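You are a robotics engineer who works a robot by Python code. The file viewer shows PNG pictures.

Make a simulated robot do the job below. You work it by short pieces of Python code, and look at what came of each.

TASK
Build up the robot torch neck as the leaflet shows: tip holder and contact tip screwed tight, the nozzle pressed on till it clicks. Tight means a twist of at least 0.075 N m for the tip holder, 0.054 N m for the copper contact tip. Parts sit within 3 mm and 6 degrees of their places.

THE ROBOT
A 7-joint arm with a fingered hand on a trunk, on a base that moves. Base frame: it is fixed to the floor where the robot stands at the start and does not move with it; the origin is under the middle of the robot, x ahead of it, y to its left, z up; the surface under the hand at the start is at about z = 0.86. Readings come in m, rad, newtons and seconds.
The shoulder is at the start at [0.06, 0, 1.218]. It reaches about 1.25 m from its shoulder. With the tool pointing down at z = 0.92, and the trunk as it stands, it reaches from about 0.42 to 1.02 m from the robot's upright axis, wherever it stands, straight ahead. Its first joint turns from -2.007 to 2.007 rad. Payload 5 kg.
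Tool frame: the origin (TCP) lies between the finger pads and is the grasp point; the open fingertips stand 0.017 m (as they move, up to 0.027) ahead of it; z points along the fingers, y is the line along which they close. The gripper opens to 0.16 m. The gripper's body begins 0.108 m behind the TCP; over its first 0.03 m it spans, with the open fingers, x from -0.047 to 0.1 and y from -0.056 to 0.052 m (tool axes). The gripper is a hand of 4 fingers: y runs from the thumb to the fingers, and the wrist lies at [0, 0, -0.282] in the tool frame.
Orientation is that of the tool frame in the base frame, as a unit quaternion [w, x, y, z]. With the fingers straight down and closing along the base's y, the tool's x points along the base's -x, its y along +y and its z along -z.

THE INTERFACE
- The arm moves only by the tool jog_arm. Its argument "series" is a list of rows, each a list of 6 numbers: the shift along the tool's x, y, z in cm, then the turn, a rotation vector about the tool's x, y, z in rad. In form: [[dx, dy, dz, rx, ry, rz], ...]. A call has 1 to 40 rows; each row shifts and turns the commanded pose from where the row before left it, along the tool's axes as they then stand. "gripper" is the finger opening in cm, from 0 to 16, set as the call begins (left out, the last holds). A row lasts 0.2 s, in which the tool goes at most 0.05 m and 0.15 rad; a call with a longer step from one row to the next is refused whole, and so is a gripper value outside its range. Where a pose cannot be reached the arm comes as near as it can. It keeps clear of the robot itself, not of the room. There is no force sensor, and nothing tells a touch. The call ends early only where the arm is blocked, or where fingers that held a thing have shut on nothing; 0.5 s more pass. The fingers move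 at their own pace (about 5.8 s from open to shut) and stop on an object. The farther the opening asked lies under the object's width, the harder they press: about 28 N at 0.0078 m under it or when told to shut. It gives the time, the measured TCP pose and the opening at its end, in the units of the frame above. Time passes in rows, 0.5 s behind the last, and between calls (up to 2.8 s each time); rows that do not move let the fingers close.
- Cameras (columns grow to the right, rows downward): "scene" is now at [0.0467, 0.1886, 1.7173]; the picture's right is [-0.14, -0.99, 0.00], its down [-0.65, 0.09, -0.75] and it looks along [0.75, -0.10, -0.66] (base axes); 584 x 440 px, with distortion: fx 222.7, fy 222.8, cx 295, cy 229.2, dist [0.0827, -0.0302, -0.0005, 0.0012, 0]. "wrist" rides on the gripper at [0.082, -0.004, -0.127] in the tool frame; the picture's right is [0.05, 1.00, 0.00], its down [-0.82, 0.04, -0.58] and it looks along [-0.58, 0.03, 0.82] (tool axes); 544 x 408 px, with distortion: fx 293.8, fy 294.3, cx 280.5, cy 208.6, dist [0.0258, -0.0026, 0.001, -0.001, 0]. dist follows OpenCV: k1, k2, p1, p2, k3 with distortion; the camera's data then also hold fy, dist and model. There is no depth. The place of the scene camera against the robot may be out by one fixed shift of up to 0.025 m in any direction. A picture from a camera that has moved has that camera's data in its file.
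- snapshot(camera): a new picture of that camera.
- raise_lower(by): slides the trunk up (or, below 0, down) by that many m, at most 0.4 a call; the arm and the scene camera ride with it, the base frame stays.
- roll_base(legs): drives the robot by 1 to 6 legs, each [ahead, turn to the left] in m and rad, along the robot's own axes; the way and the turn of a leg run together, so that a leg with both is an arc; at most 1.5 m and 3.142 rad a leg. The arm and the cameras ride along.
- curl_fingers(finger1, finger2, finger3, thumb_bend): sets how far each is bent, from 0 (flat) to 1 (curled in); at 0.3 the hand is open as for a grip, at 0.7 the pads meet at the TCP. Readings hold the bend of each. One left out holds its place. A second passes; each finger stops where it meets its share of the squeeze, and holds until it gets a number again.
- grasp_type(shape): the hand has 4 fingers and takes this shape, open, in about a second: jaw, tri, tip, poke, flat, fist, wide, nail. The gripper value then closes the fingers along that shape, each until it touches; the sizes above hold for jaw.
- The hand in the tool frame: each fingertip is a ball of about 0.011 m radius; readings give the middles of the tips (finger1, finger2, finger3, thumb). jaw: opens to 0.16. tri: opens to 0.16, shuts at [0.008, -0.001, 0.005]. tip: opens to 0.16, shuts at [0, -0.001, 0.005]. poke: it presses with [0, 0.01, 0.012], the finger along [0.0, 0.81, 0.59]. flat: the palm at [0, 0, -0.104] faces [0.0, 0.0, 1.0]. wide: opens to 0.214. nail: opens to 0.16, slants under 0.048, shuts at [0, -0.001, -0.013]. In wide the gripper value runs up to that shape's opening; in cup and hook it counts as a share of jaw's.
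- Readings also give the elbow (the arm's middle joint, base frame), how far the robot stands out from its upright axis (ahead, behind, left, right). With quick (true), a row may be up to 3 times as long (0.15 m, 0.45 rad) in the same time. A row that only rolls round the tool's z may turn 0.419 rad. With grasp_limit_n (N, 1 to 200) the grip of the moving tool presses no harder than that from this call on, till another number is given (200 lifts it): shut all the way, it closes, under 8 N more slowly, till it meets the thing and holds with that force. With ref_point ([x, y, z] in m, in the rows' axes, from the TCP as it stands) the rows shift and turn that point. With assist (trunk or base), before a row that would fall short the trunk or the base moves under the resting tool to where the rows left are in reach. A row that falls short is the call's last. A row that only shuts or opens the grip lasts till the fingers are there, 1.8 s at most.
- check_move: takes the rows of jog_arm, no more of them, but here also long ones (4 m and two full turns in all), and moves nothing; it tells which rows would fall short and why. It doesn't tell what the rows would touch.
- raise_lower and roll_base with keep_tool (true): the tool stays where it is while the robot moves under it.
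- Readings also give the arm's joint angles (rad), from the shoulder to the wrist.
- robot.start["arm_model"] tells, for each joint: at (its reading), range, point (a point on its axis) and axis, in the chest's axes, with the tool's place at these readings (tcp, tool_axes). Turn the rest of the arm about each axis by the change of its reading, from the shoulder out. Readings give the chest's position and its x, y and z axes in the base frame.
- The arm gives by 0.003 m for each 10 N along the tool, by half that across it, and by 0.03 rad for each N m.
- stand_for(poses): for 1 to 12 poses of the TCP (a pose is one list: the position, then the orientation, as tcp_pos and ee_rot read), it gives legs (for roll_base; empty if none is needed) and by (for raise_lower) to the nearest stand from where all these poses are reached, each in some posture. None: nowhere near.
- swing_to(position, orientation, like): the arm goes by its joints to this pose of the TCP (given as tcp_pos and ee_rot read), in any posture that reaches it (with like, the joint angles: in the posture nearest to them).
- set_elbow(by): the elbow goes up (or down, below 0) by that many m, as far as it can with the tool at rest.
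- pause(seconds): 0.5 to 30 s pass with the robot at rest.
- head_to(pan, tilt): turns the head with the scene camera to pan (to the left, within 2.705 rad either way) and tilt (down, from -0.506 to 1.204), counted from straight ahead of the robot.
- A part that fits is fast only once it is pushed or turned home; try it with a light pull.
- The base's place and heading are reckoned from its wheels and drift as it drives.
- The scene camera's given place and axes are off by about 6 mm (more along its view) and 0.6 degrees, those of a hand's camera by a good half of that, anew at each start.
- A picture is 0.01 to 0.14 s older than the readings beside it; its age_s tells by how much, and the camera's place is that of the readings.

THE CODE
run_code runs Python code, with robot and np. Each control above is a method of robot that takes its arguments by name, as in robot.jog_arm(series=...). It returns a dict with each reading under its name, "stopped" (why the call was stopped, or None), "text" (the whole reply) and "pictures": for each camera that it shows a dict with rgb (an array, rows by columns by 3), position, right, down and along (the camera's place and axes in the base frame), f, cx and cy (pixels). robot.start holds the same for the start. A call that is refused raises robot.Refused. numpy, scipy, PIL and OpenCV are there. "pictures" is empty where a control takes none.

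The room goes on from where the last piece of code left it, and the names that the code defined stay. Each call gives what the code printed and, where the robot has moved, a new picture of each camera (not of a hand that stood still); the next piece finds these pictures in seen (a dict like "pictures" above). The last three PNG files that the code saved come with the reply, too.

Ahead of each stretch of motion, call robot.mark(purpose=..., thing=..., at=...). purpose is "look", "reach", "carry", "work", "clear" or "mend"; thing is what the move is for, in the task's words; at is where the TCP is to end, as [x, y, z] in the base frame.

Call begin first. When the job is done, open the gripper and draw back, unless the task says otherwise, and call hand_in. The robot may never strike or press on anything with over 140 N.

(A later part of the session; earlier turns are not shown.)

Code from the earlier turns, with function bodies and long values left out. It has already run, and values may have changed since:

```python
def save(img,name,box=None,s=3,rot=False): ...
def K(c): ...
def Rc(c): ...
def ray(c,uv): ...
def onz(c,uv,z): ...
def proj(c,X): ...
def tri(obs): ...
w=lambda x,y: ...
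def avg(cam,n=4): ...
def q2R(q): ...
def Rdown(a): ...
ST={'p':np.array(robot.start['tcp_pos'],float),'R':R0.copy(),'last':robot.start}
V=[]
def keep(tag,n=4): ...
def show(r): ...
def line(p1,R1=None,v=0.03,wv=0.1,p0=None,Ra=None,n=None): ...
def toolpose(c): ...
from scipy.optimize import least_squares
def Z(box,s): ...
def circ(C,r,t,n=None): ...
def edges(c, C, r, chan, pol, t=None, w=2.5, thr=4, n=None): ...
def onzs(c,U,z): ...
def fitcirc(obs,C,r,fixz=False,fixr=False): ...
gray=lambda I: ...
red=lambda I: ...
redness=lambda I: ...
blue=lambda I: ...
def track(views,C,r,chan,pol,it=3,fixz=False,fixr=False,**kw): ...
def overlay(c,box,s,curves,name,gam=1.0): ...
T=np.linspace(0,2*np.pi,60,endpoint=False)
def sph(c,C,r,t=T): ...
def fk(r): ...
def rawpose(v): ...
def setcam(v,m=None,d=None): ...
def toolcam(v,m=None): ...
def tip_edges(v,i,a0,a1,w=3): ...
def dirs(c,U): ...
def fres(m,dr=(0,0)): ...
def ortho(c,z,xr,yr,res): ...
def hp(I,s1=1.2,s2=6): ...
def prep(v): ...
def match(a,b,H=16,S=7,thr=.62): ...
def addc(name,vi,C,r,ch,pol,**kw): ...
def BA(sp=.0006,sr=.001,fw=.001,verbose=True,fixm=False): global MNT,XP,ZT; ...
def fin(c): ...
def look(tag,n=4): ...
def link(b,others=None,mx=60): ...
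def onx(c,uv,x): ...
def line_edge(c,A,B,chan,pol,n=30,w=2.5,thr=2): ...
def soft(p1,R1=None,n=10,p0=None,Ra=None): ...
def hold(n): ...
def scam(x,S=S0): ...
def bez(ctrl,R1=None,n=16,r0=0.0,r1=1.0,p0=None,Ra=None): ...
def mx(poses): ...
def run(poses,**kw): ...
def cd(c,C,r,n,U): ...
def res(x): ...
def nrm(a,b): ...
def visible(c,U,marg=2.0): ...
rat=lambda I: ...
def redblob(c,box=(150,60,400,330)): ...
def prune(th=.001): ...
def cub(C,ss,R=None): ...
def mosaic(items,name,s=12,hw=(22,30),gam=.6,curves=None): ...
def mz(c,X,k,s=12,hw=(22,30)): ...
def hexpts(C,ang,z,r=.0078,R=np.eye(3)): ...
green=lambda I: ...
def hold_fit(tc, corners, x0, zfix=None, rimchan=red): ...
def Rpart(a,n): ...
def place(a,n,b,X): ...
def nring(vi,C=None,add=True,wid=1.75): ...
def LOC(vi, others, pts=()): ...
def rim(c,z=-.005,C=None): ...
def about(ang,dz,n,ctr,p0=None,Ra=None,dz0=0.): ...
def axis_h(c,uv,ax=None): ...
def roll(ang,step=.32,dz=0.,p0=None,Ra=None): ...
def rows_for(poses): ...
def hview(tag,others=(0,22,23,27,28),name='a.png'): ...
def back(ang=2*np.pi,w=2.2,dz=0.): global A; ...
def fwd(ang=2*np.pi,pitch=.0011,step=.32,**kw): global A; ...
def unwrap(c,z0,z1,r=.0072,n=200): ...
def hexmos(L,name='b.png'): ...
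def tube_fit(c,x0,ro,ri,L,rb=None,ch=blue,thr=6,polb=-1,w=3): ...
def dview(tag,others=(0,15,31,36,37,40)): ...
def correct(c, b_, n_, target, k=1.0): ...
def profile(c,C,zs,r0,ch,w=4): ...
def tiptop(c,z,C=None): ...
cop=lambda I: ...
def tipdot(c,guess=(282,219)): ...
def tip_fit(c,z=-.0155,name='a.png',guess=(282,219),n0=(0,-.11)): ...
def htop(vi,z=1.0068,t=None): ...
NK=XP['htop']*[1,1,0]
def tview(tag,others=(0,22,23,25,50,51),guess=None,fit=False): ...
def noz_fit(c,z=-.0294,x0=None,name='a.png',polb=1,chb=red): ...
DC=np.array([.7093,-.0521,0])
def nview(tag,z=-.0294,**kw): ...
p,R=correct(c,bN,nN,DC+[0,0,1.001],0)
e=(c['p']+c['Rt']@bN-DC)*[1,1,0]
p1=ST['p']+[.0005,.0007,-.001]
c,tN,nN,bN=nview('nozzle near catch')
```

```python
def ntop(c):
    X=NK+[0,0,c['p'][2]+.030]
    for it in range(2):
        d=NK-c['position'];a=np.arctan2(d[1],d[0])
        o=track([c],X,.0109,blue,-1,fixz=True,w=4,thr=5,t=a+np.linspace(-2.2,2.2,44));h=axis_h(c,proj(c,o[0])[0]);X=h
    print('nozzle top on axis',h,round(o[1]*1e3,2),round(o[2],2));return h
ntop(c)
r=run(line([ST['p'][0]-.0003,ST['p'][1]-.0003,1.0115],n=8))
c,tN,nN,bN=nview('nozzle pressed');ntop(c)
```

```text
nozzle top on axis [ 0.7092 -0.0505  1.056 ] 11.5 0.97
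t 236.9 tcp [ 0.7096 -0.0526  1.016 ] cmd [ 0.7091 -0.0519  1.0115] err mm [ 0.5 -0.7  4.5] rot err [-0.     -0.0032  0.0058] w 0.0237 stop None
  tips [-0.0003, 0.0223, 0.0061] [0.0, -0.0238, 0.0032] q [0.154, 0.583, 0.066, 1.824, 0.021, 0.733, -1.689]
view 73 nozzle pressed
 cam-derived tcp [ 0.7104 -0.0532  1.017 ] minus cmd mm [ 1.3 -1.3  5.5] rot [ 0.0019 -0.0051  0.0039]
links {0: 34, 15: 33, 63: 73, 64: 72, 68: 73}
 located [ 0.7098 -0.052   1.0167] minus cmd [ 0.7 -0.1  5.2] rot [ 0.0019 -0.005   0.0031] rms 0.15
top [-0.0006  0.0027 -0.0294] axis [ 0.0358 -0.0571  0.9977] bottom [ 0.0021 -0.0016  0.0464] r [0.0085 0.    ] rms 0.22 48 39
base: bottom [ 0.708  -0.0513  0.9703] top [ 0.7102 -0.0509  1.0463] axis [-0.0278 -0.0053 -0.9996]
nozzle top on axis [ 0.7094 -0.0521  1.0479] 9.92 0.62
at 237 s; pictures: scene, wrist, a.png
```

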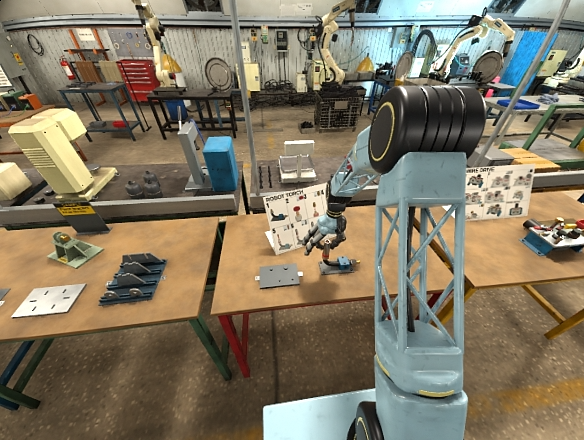

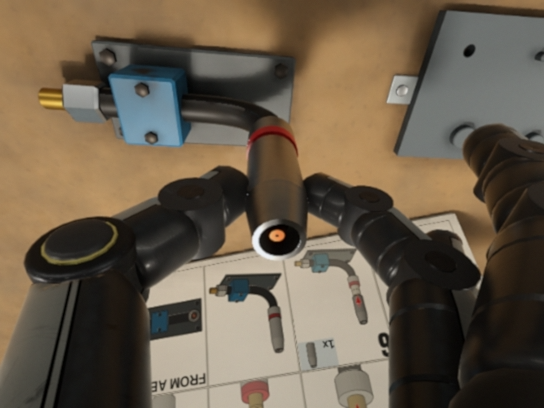

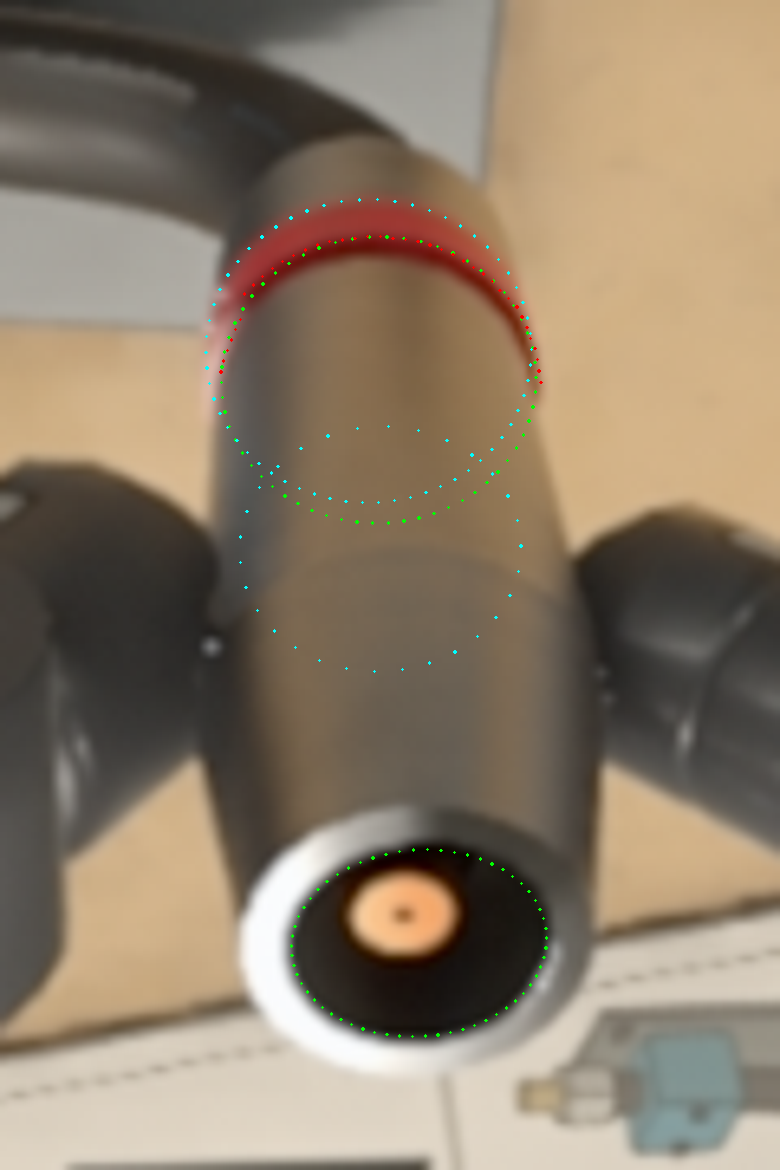

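```python
def ngap(c):
    d=NK-c['position'];a=np.arctan2(d[1],d[0])+np.pi;tt=a+np.linspace(-.6,.6,25)
    out=[]
    for z0,rr,ch,pol in[(.970,.0148,green,-1),(.961,.016,green,1)]:
        U=edges(c,DC+[0,0,z0],rr,ch,pol,tt,w=2.5,thr=3)
        out.append(least_squares(lambda z:np.linalg.norm(onzs(c,U,z[0])[:,:2]-NK[:2],axis=1)-rr,[z0],x_scale=1e-3).x[0])
    o=track([c],NK+[0,0,1.046],.0083,gray,1,fixz=True,w=4,thr=5,it=4);h=axis_h(c,proj(c,o[0])[0]);ht=axis_h(c,tipdot(c,proj(c,NK+[0,0,1.044])[0]))
    print('nozzle bottom z',round(out[0],4),'ring bottom z',round(out[1],4),'nozzle top',h,'tip top',ht)
ngap(V[-1])
r=run(line([ST['p'][0]-.0002,ST['p'][1]-.0002,1.0060],n=5))
c=look('nozzle pressed 2',6);LOC(len(V)-1,[0,15,63,64,68]);ngap(c)
overlay(c,(215,95,335,275),6.5,[(proj(c,circ(NK+[0,0,.961],.016,T[::2])),'cyan')],'a.png',.7)
```

```text
nozzle bottom z 0.972 ring bottom z 0.9616 nozzle top [ 0.7093 -0.051   1.0472] tip top [ 0.7094 -0.0518  1.0441]
t 238.1 tcp [ 0.7101 -0.0526  1.0135] cmd [ 0.7089 -0.0521  1.006 ] err mm [ 1.2 -0.5  7.5] rot err [-0.     -0.0072  0.0057] w 0.0241 stop None
  tips [-0.0003, 0.0223, 0.0061] [0.0, -0.0238, 0.0032] q [0.155, 0.586, 0.066, 1.826, 0.021, 0.726, -1.689]
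view 74 nozzle pressed 2
 cam-derived tcp [ 0.7105 -0.0522  1.0142] minus cmd mm [ 1.6 -0.1  8.2] rot [ 0.0024 -0.0077  0.0037]
links {0: 33, 15: 32, 63: 68, 64: 70, 68: 68}
 located [ 0.7098 -0.0522  1.0142] minus cmd [ 0.9 -0.1  8.2] rot [ 0.0018 -0.0076  0.003 ] rms 0.17
nozzle bottom z 0.9701 ring bottom z 0.9614 nozzle top [ 0.7094 -0.0514  1.0452] tip top [ 0.7094 -0.0518  1.0439]
at 238 s; pictures: scene, wrist, a.png
```

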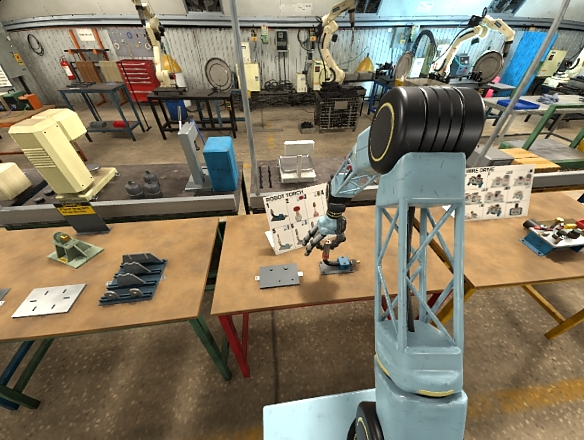

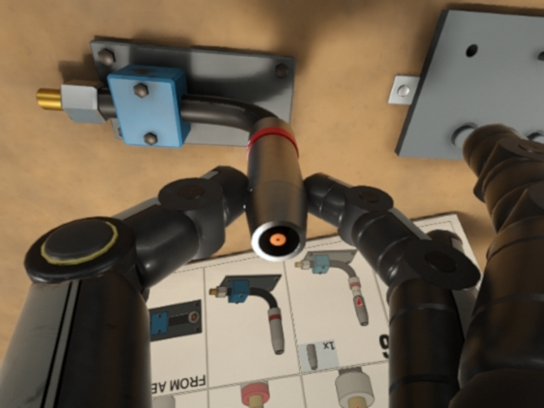

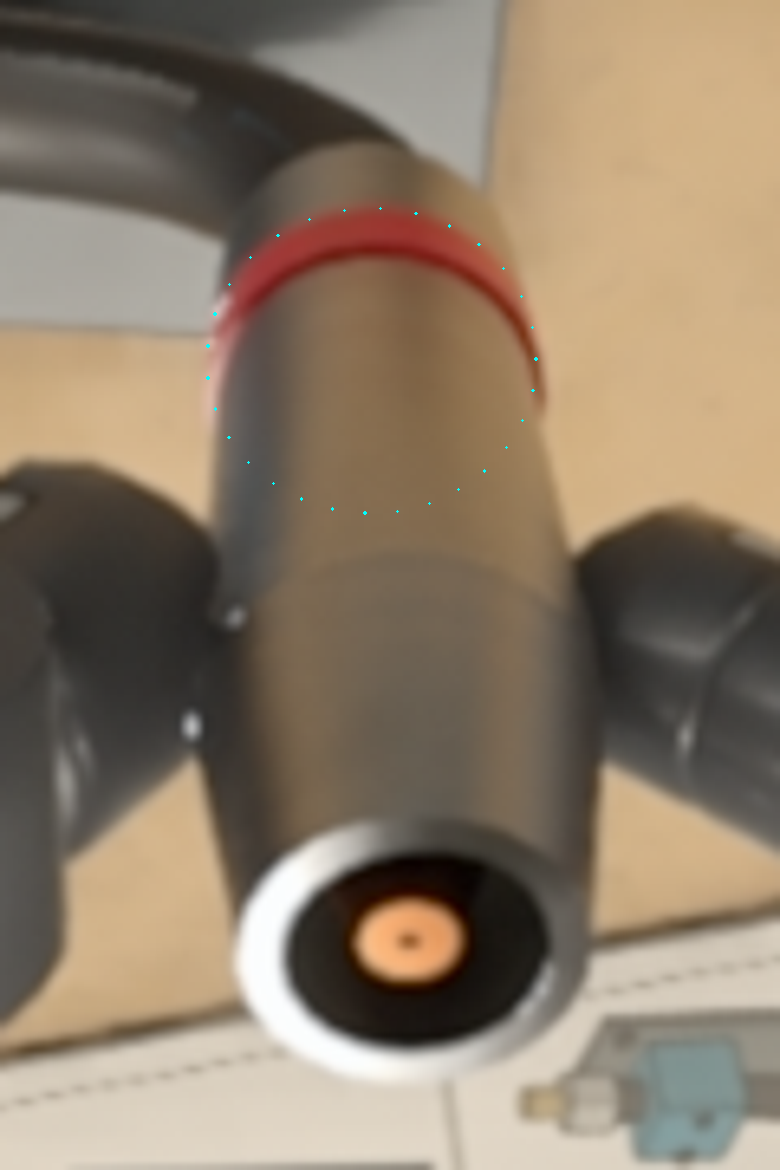

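```python
r=run(line([ST['p'][0],ST['p'][1],1.0022],n=3))
c=look('nozzle pressed 3',6);LOC(len(V)-1,[0,15,63,64,68]);ngap(c)
overlay(c,(215,95,335,275),6.5,[(proj(c,circ(NK+[0,0,.961],.016,T[::2])),'cyan')],'a.png',.7)
```

```text
t 238.9 tcp [ 0.7095 -0.0527  1.0123] cmd [ 0.7089 -0.0521  1.0022] err mm [ 0.6 -0.6 10.1] rot err [-0.     -0.0071  0.0037] w 0.0247 stop None
  tips [-0.0003, 0.0223, 0.0061] [-0.0002, -0.0234, 0.0031] q [0.155, 0.59, 0.068, 1.826, 0.021, 0.723, -1.689]
view 75 nozzle pressed 3
 cam-derived tcp [ 0.7103 -0.0517  1.0132] minus cmd mm [ 1.4  0.5 11. ] rot [ 0.0001 -0.0083  0.0037]
links {0: 33, 15: 31, 63: 68, 64: 68, 68: 69}
 located [ 0.71   -0.0526  1.0121] minus cmd [ 1.1 -0.5  9.9] rot [ 0.0016 -0.0085  0.0028] rms 0.18
nozzle bottom z 0.9701 ring bottom z 0.9612 nozzle top [ 0.7094 -0.0517  1.0455] tip top [ 0.7094 -0.0517  1.044 ]
at 239 s; pictures: scene, wrist, a.png
```

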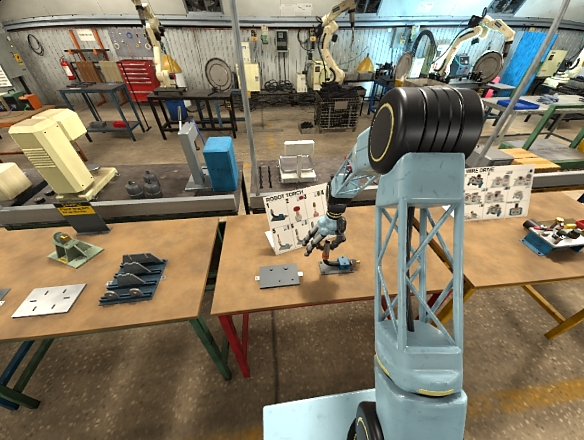

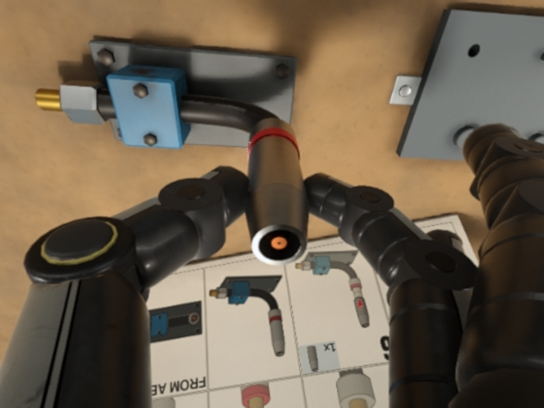

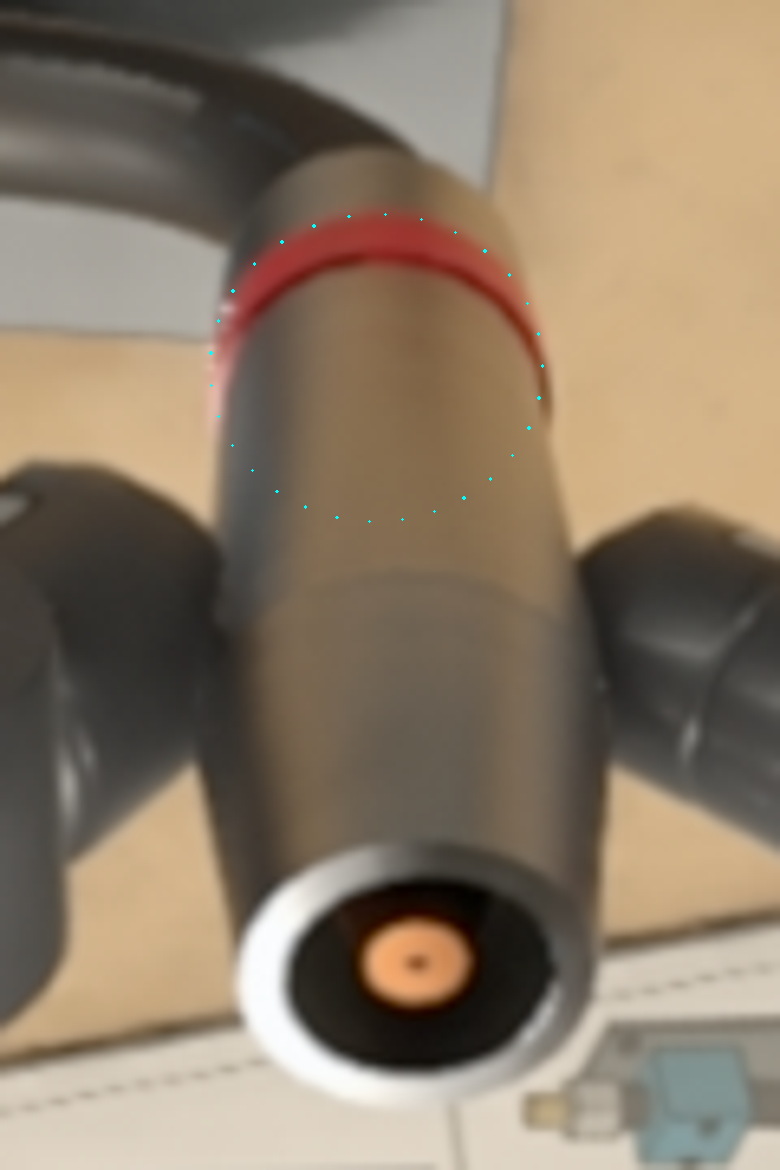

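```python
r=run(line([ST['p'][0]+.0003,ST['p'][1]+.0001,1.0172],n=6))
c=look('nozzle pulled',6);LOC(len(V)-1,[0,15,63,64,68]);ngap(c)
overlay(c,(215,95,335,275),6.5,[(proj(c,circ(NK+[0,0,.961],.016,T[::2])),'cyan')],'a.png',.7)
```

```text
t 240.4 tcp [ 0.7093 -0.0534  1.0149] cmd [ 0.7092 -0.052   1.0172] err mm [ 0.1 -1.4 -2.3] rot err [ 0.002  -0.0011  0.0039] w 0.0238 stop None
  tips [-0.0009, 0.0215, 0.0062] [0.0005, -0.0242, 0.0027] q [0.155, 0.585, 0.068, 1.826, 0.019, 0.733, -1.688]
view 76 nozzle pulled
 cam-derived tcp [ 0.7104 -0.0518  1.0152] minus cmd mm [ 1.2  0.2 -2. ] rot [ 0.0032 -0.0023  0.0046]
links {0: 31, 15: 33, 63: 69, 64: 70, 68: 68}
 located [ 0.7094 -0.0522  1.0142] minus cmd [ 0.2 -0.2 -3. ] rot [ 0.002  -0.0015  0.0029] rms 0.19
nozzle bottom z 0.9702 ring bottom z 0.9614 nozzle top [ 0.7094 -0.0516  1.0447] tip top [ 0.7094 -0.0517  1.044 ]
at 240 s; pictures: scene, wrist, a.png
```

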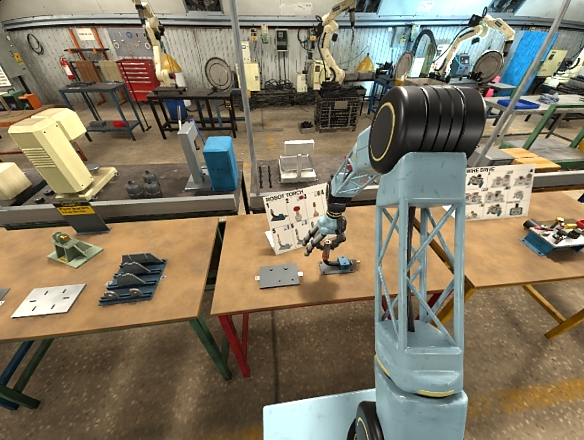

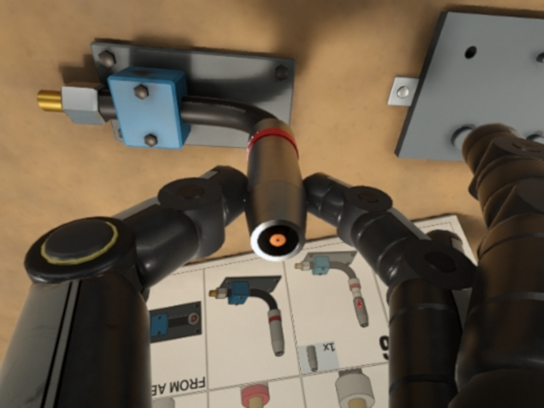

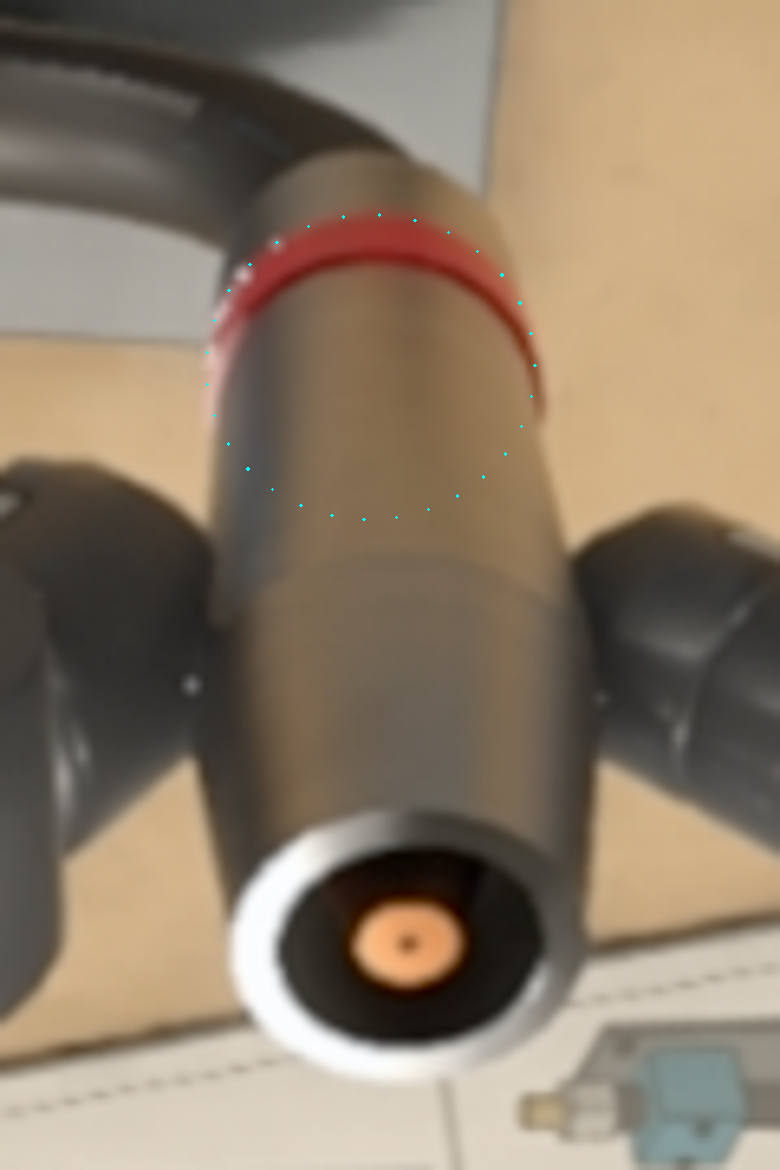

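```python
robot.mark(purpose='clear',thing='nozzle',at=[.69,-.052,1.13])
p1=ST['p']+[0,0,-.003]
r=run([(p1,ST['R'])]*3+bez([p1+[0,0,.07],p1+[0,0,.10],[.69,-.052,1.13]],None,n=9,p0=p1),gripper=8.0)
c=look('done',8);LOC(len(V)-1,[0,15,63,64,68]);ngap(c)
save(c['rgb'],'a.png',(225,90,325,190),9)
s1,_=avg('scene',8);save(s1['rgb'],'b.png',(240,170,380,300),7)
```

```text
t 243.2 tcp [ 0.6913 -0.0523  1.1298] cmd [ 0.69  -0.052  1.13 ] err mm [ 1.3 -0.3 -0.2] rot err [ 0.002  -0.0012  0.0059] w 0.0786 stop None
  tips [0.0002, 0.0503, 0.0061] [0.0002, -0.0517, 0.0046] q [0.173, 0.414, 0.086, 1.812, 0.021, 0.918, -1.682]
view 77 done
 cam-derived tcp [ 0.6905 -0.0512  1.13  ] minus cmd mm [ 0.5  0.8 -0. ] rot [ 0.0025 -0.0041  0.0038]
links {0: 80, 15: 80, 63: 80, 64: 80, 68: 80}
 located [ 0.6902 -0.0519  1.1298] minus cmd [ 0.2  0.1 -0.2] rot [ 0.0017 -0.0034  0.0037] rms 0.2
nozzle bottom z 0.9711 ring bottom z 0.9649 nozzle top [ 0.7094 -0.0517  1.0443] tip top [ 0.7094 -0.0519  1.0442]
at 243 s; pictures: scene, wrist, a.png, b.png
```

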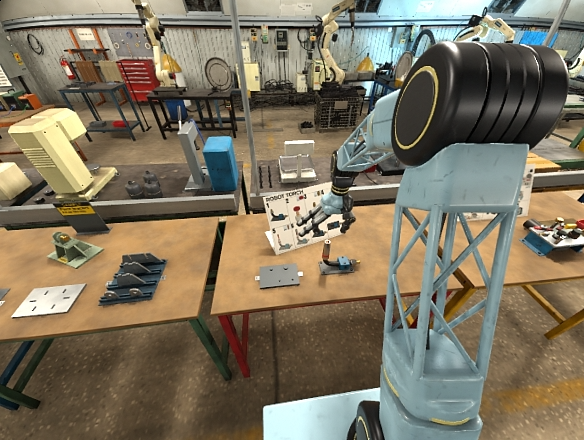

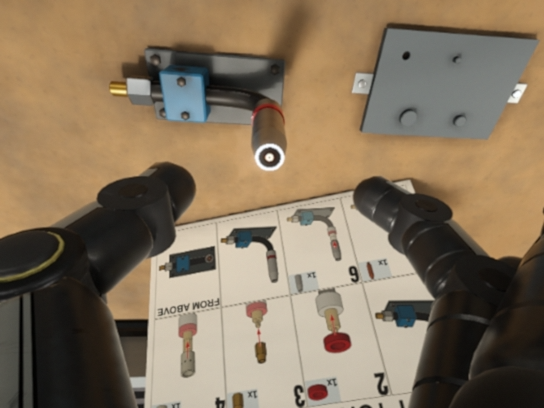

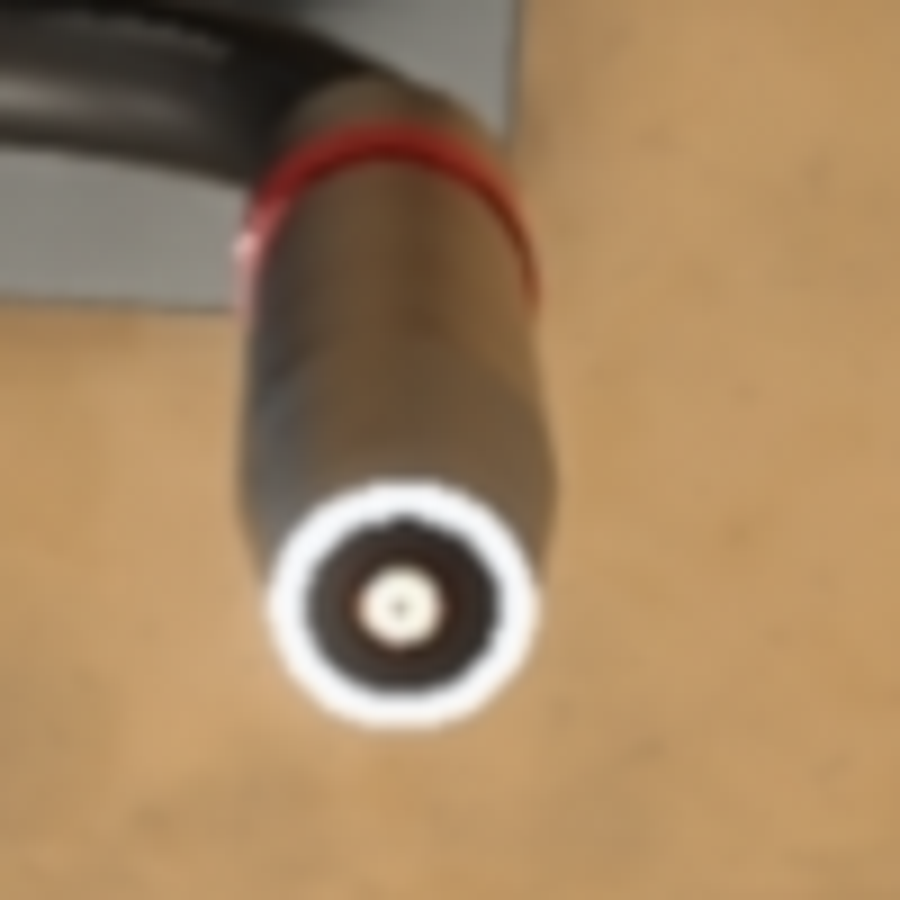

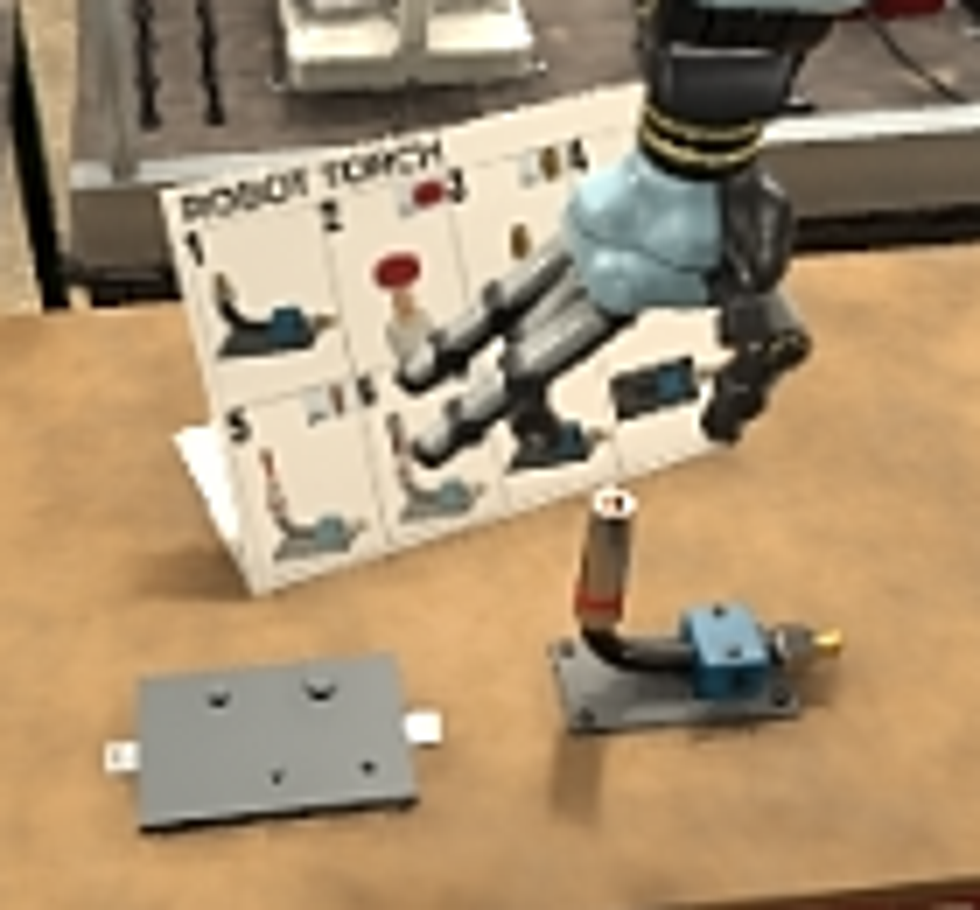

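Request:
hand_in()

```text
Handed in.
```

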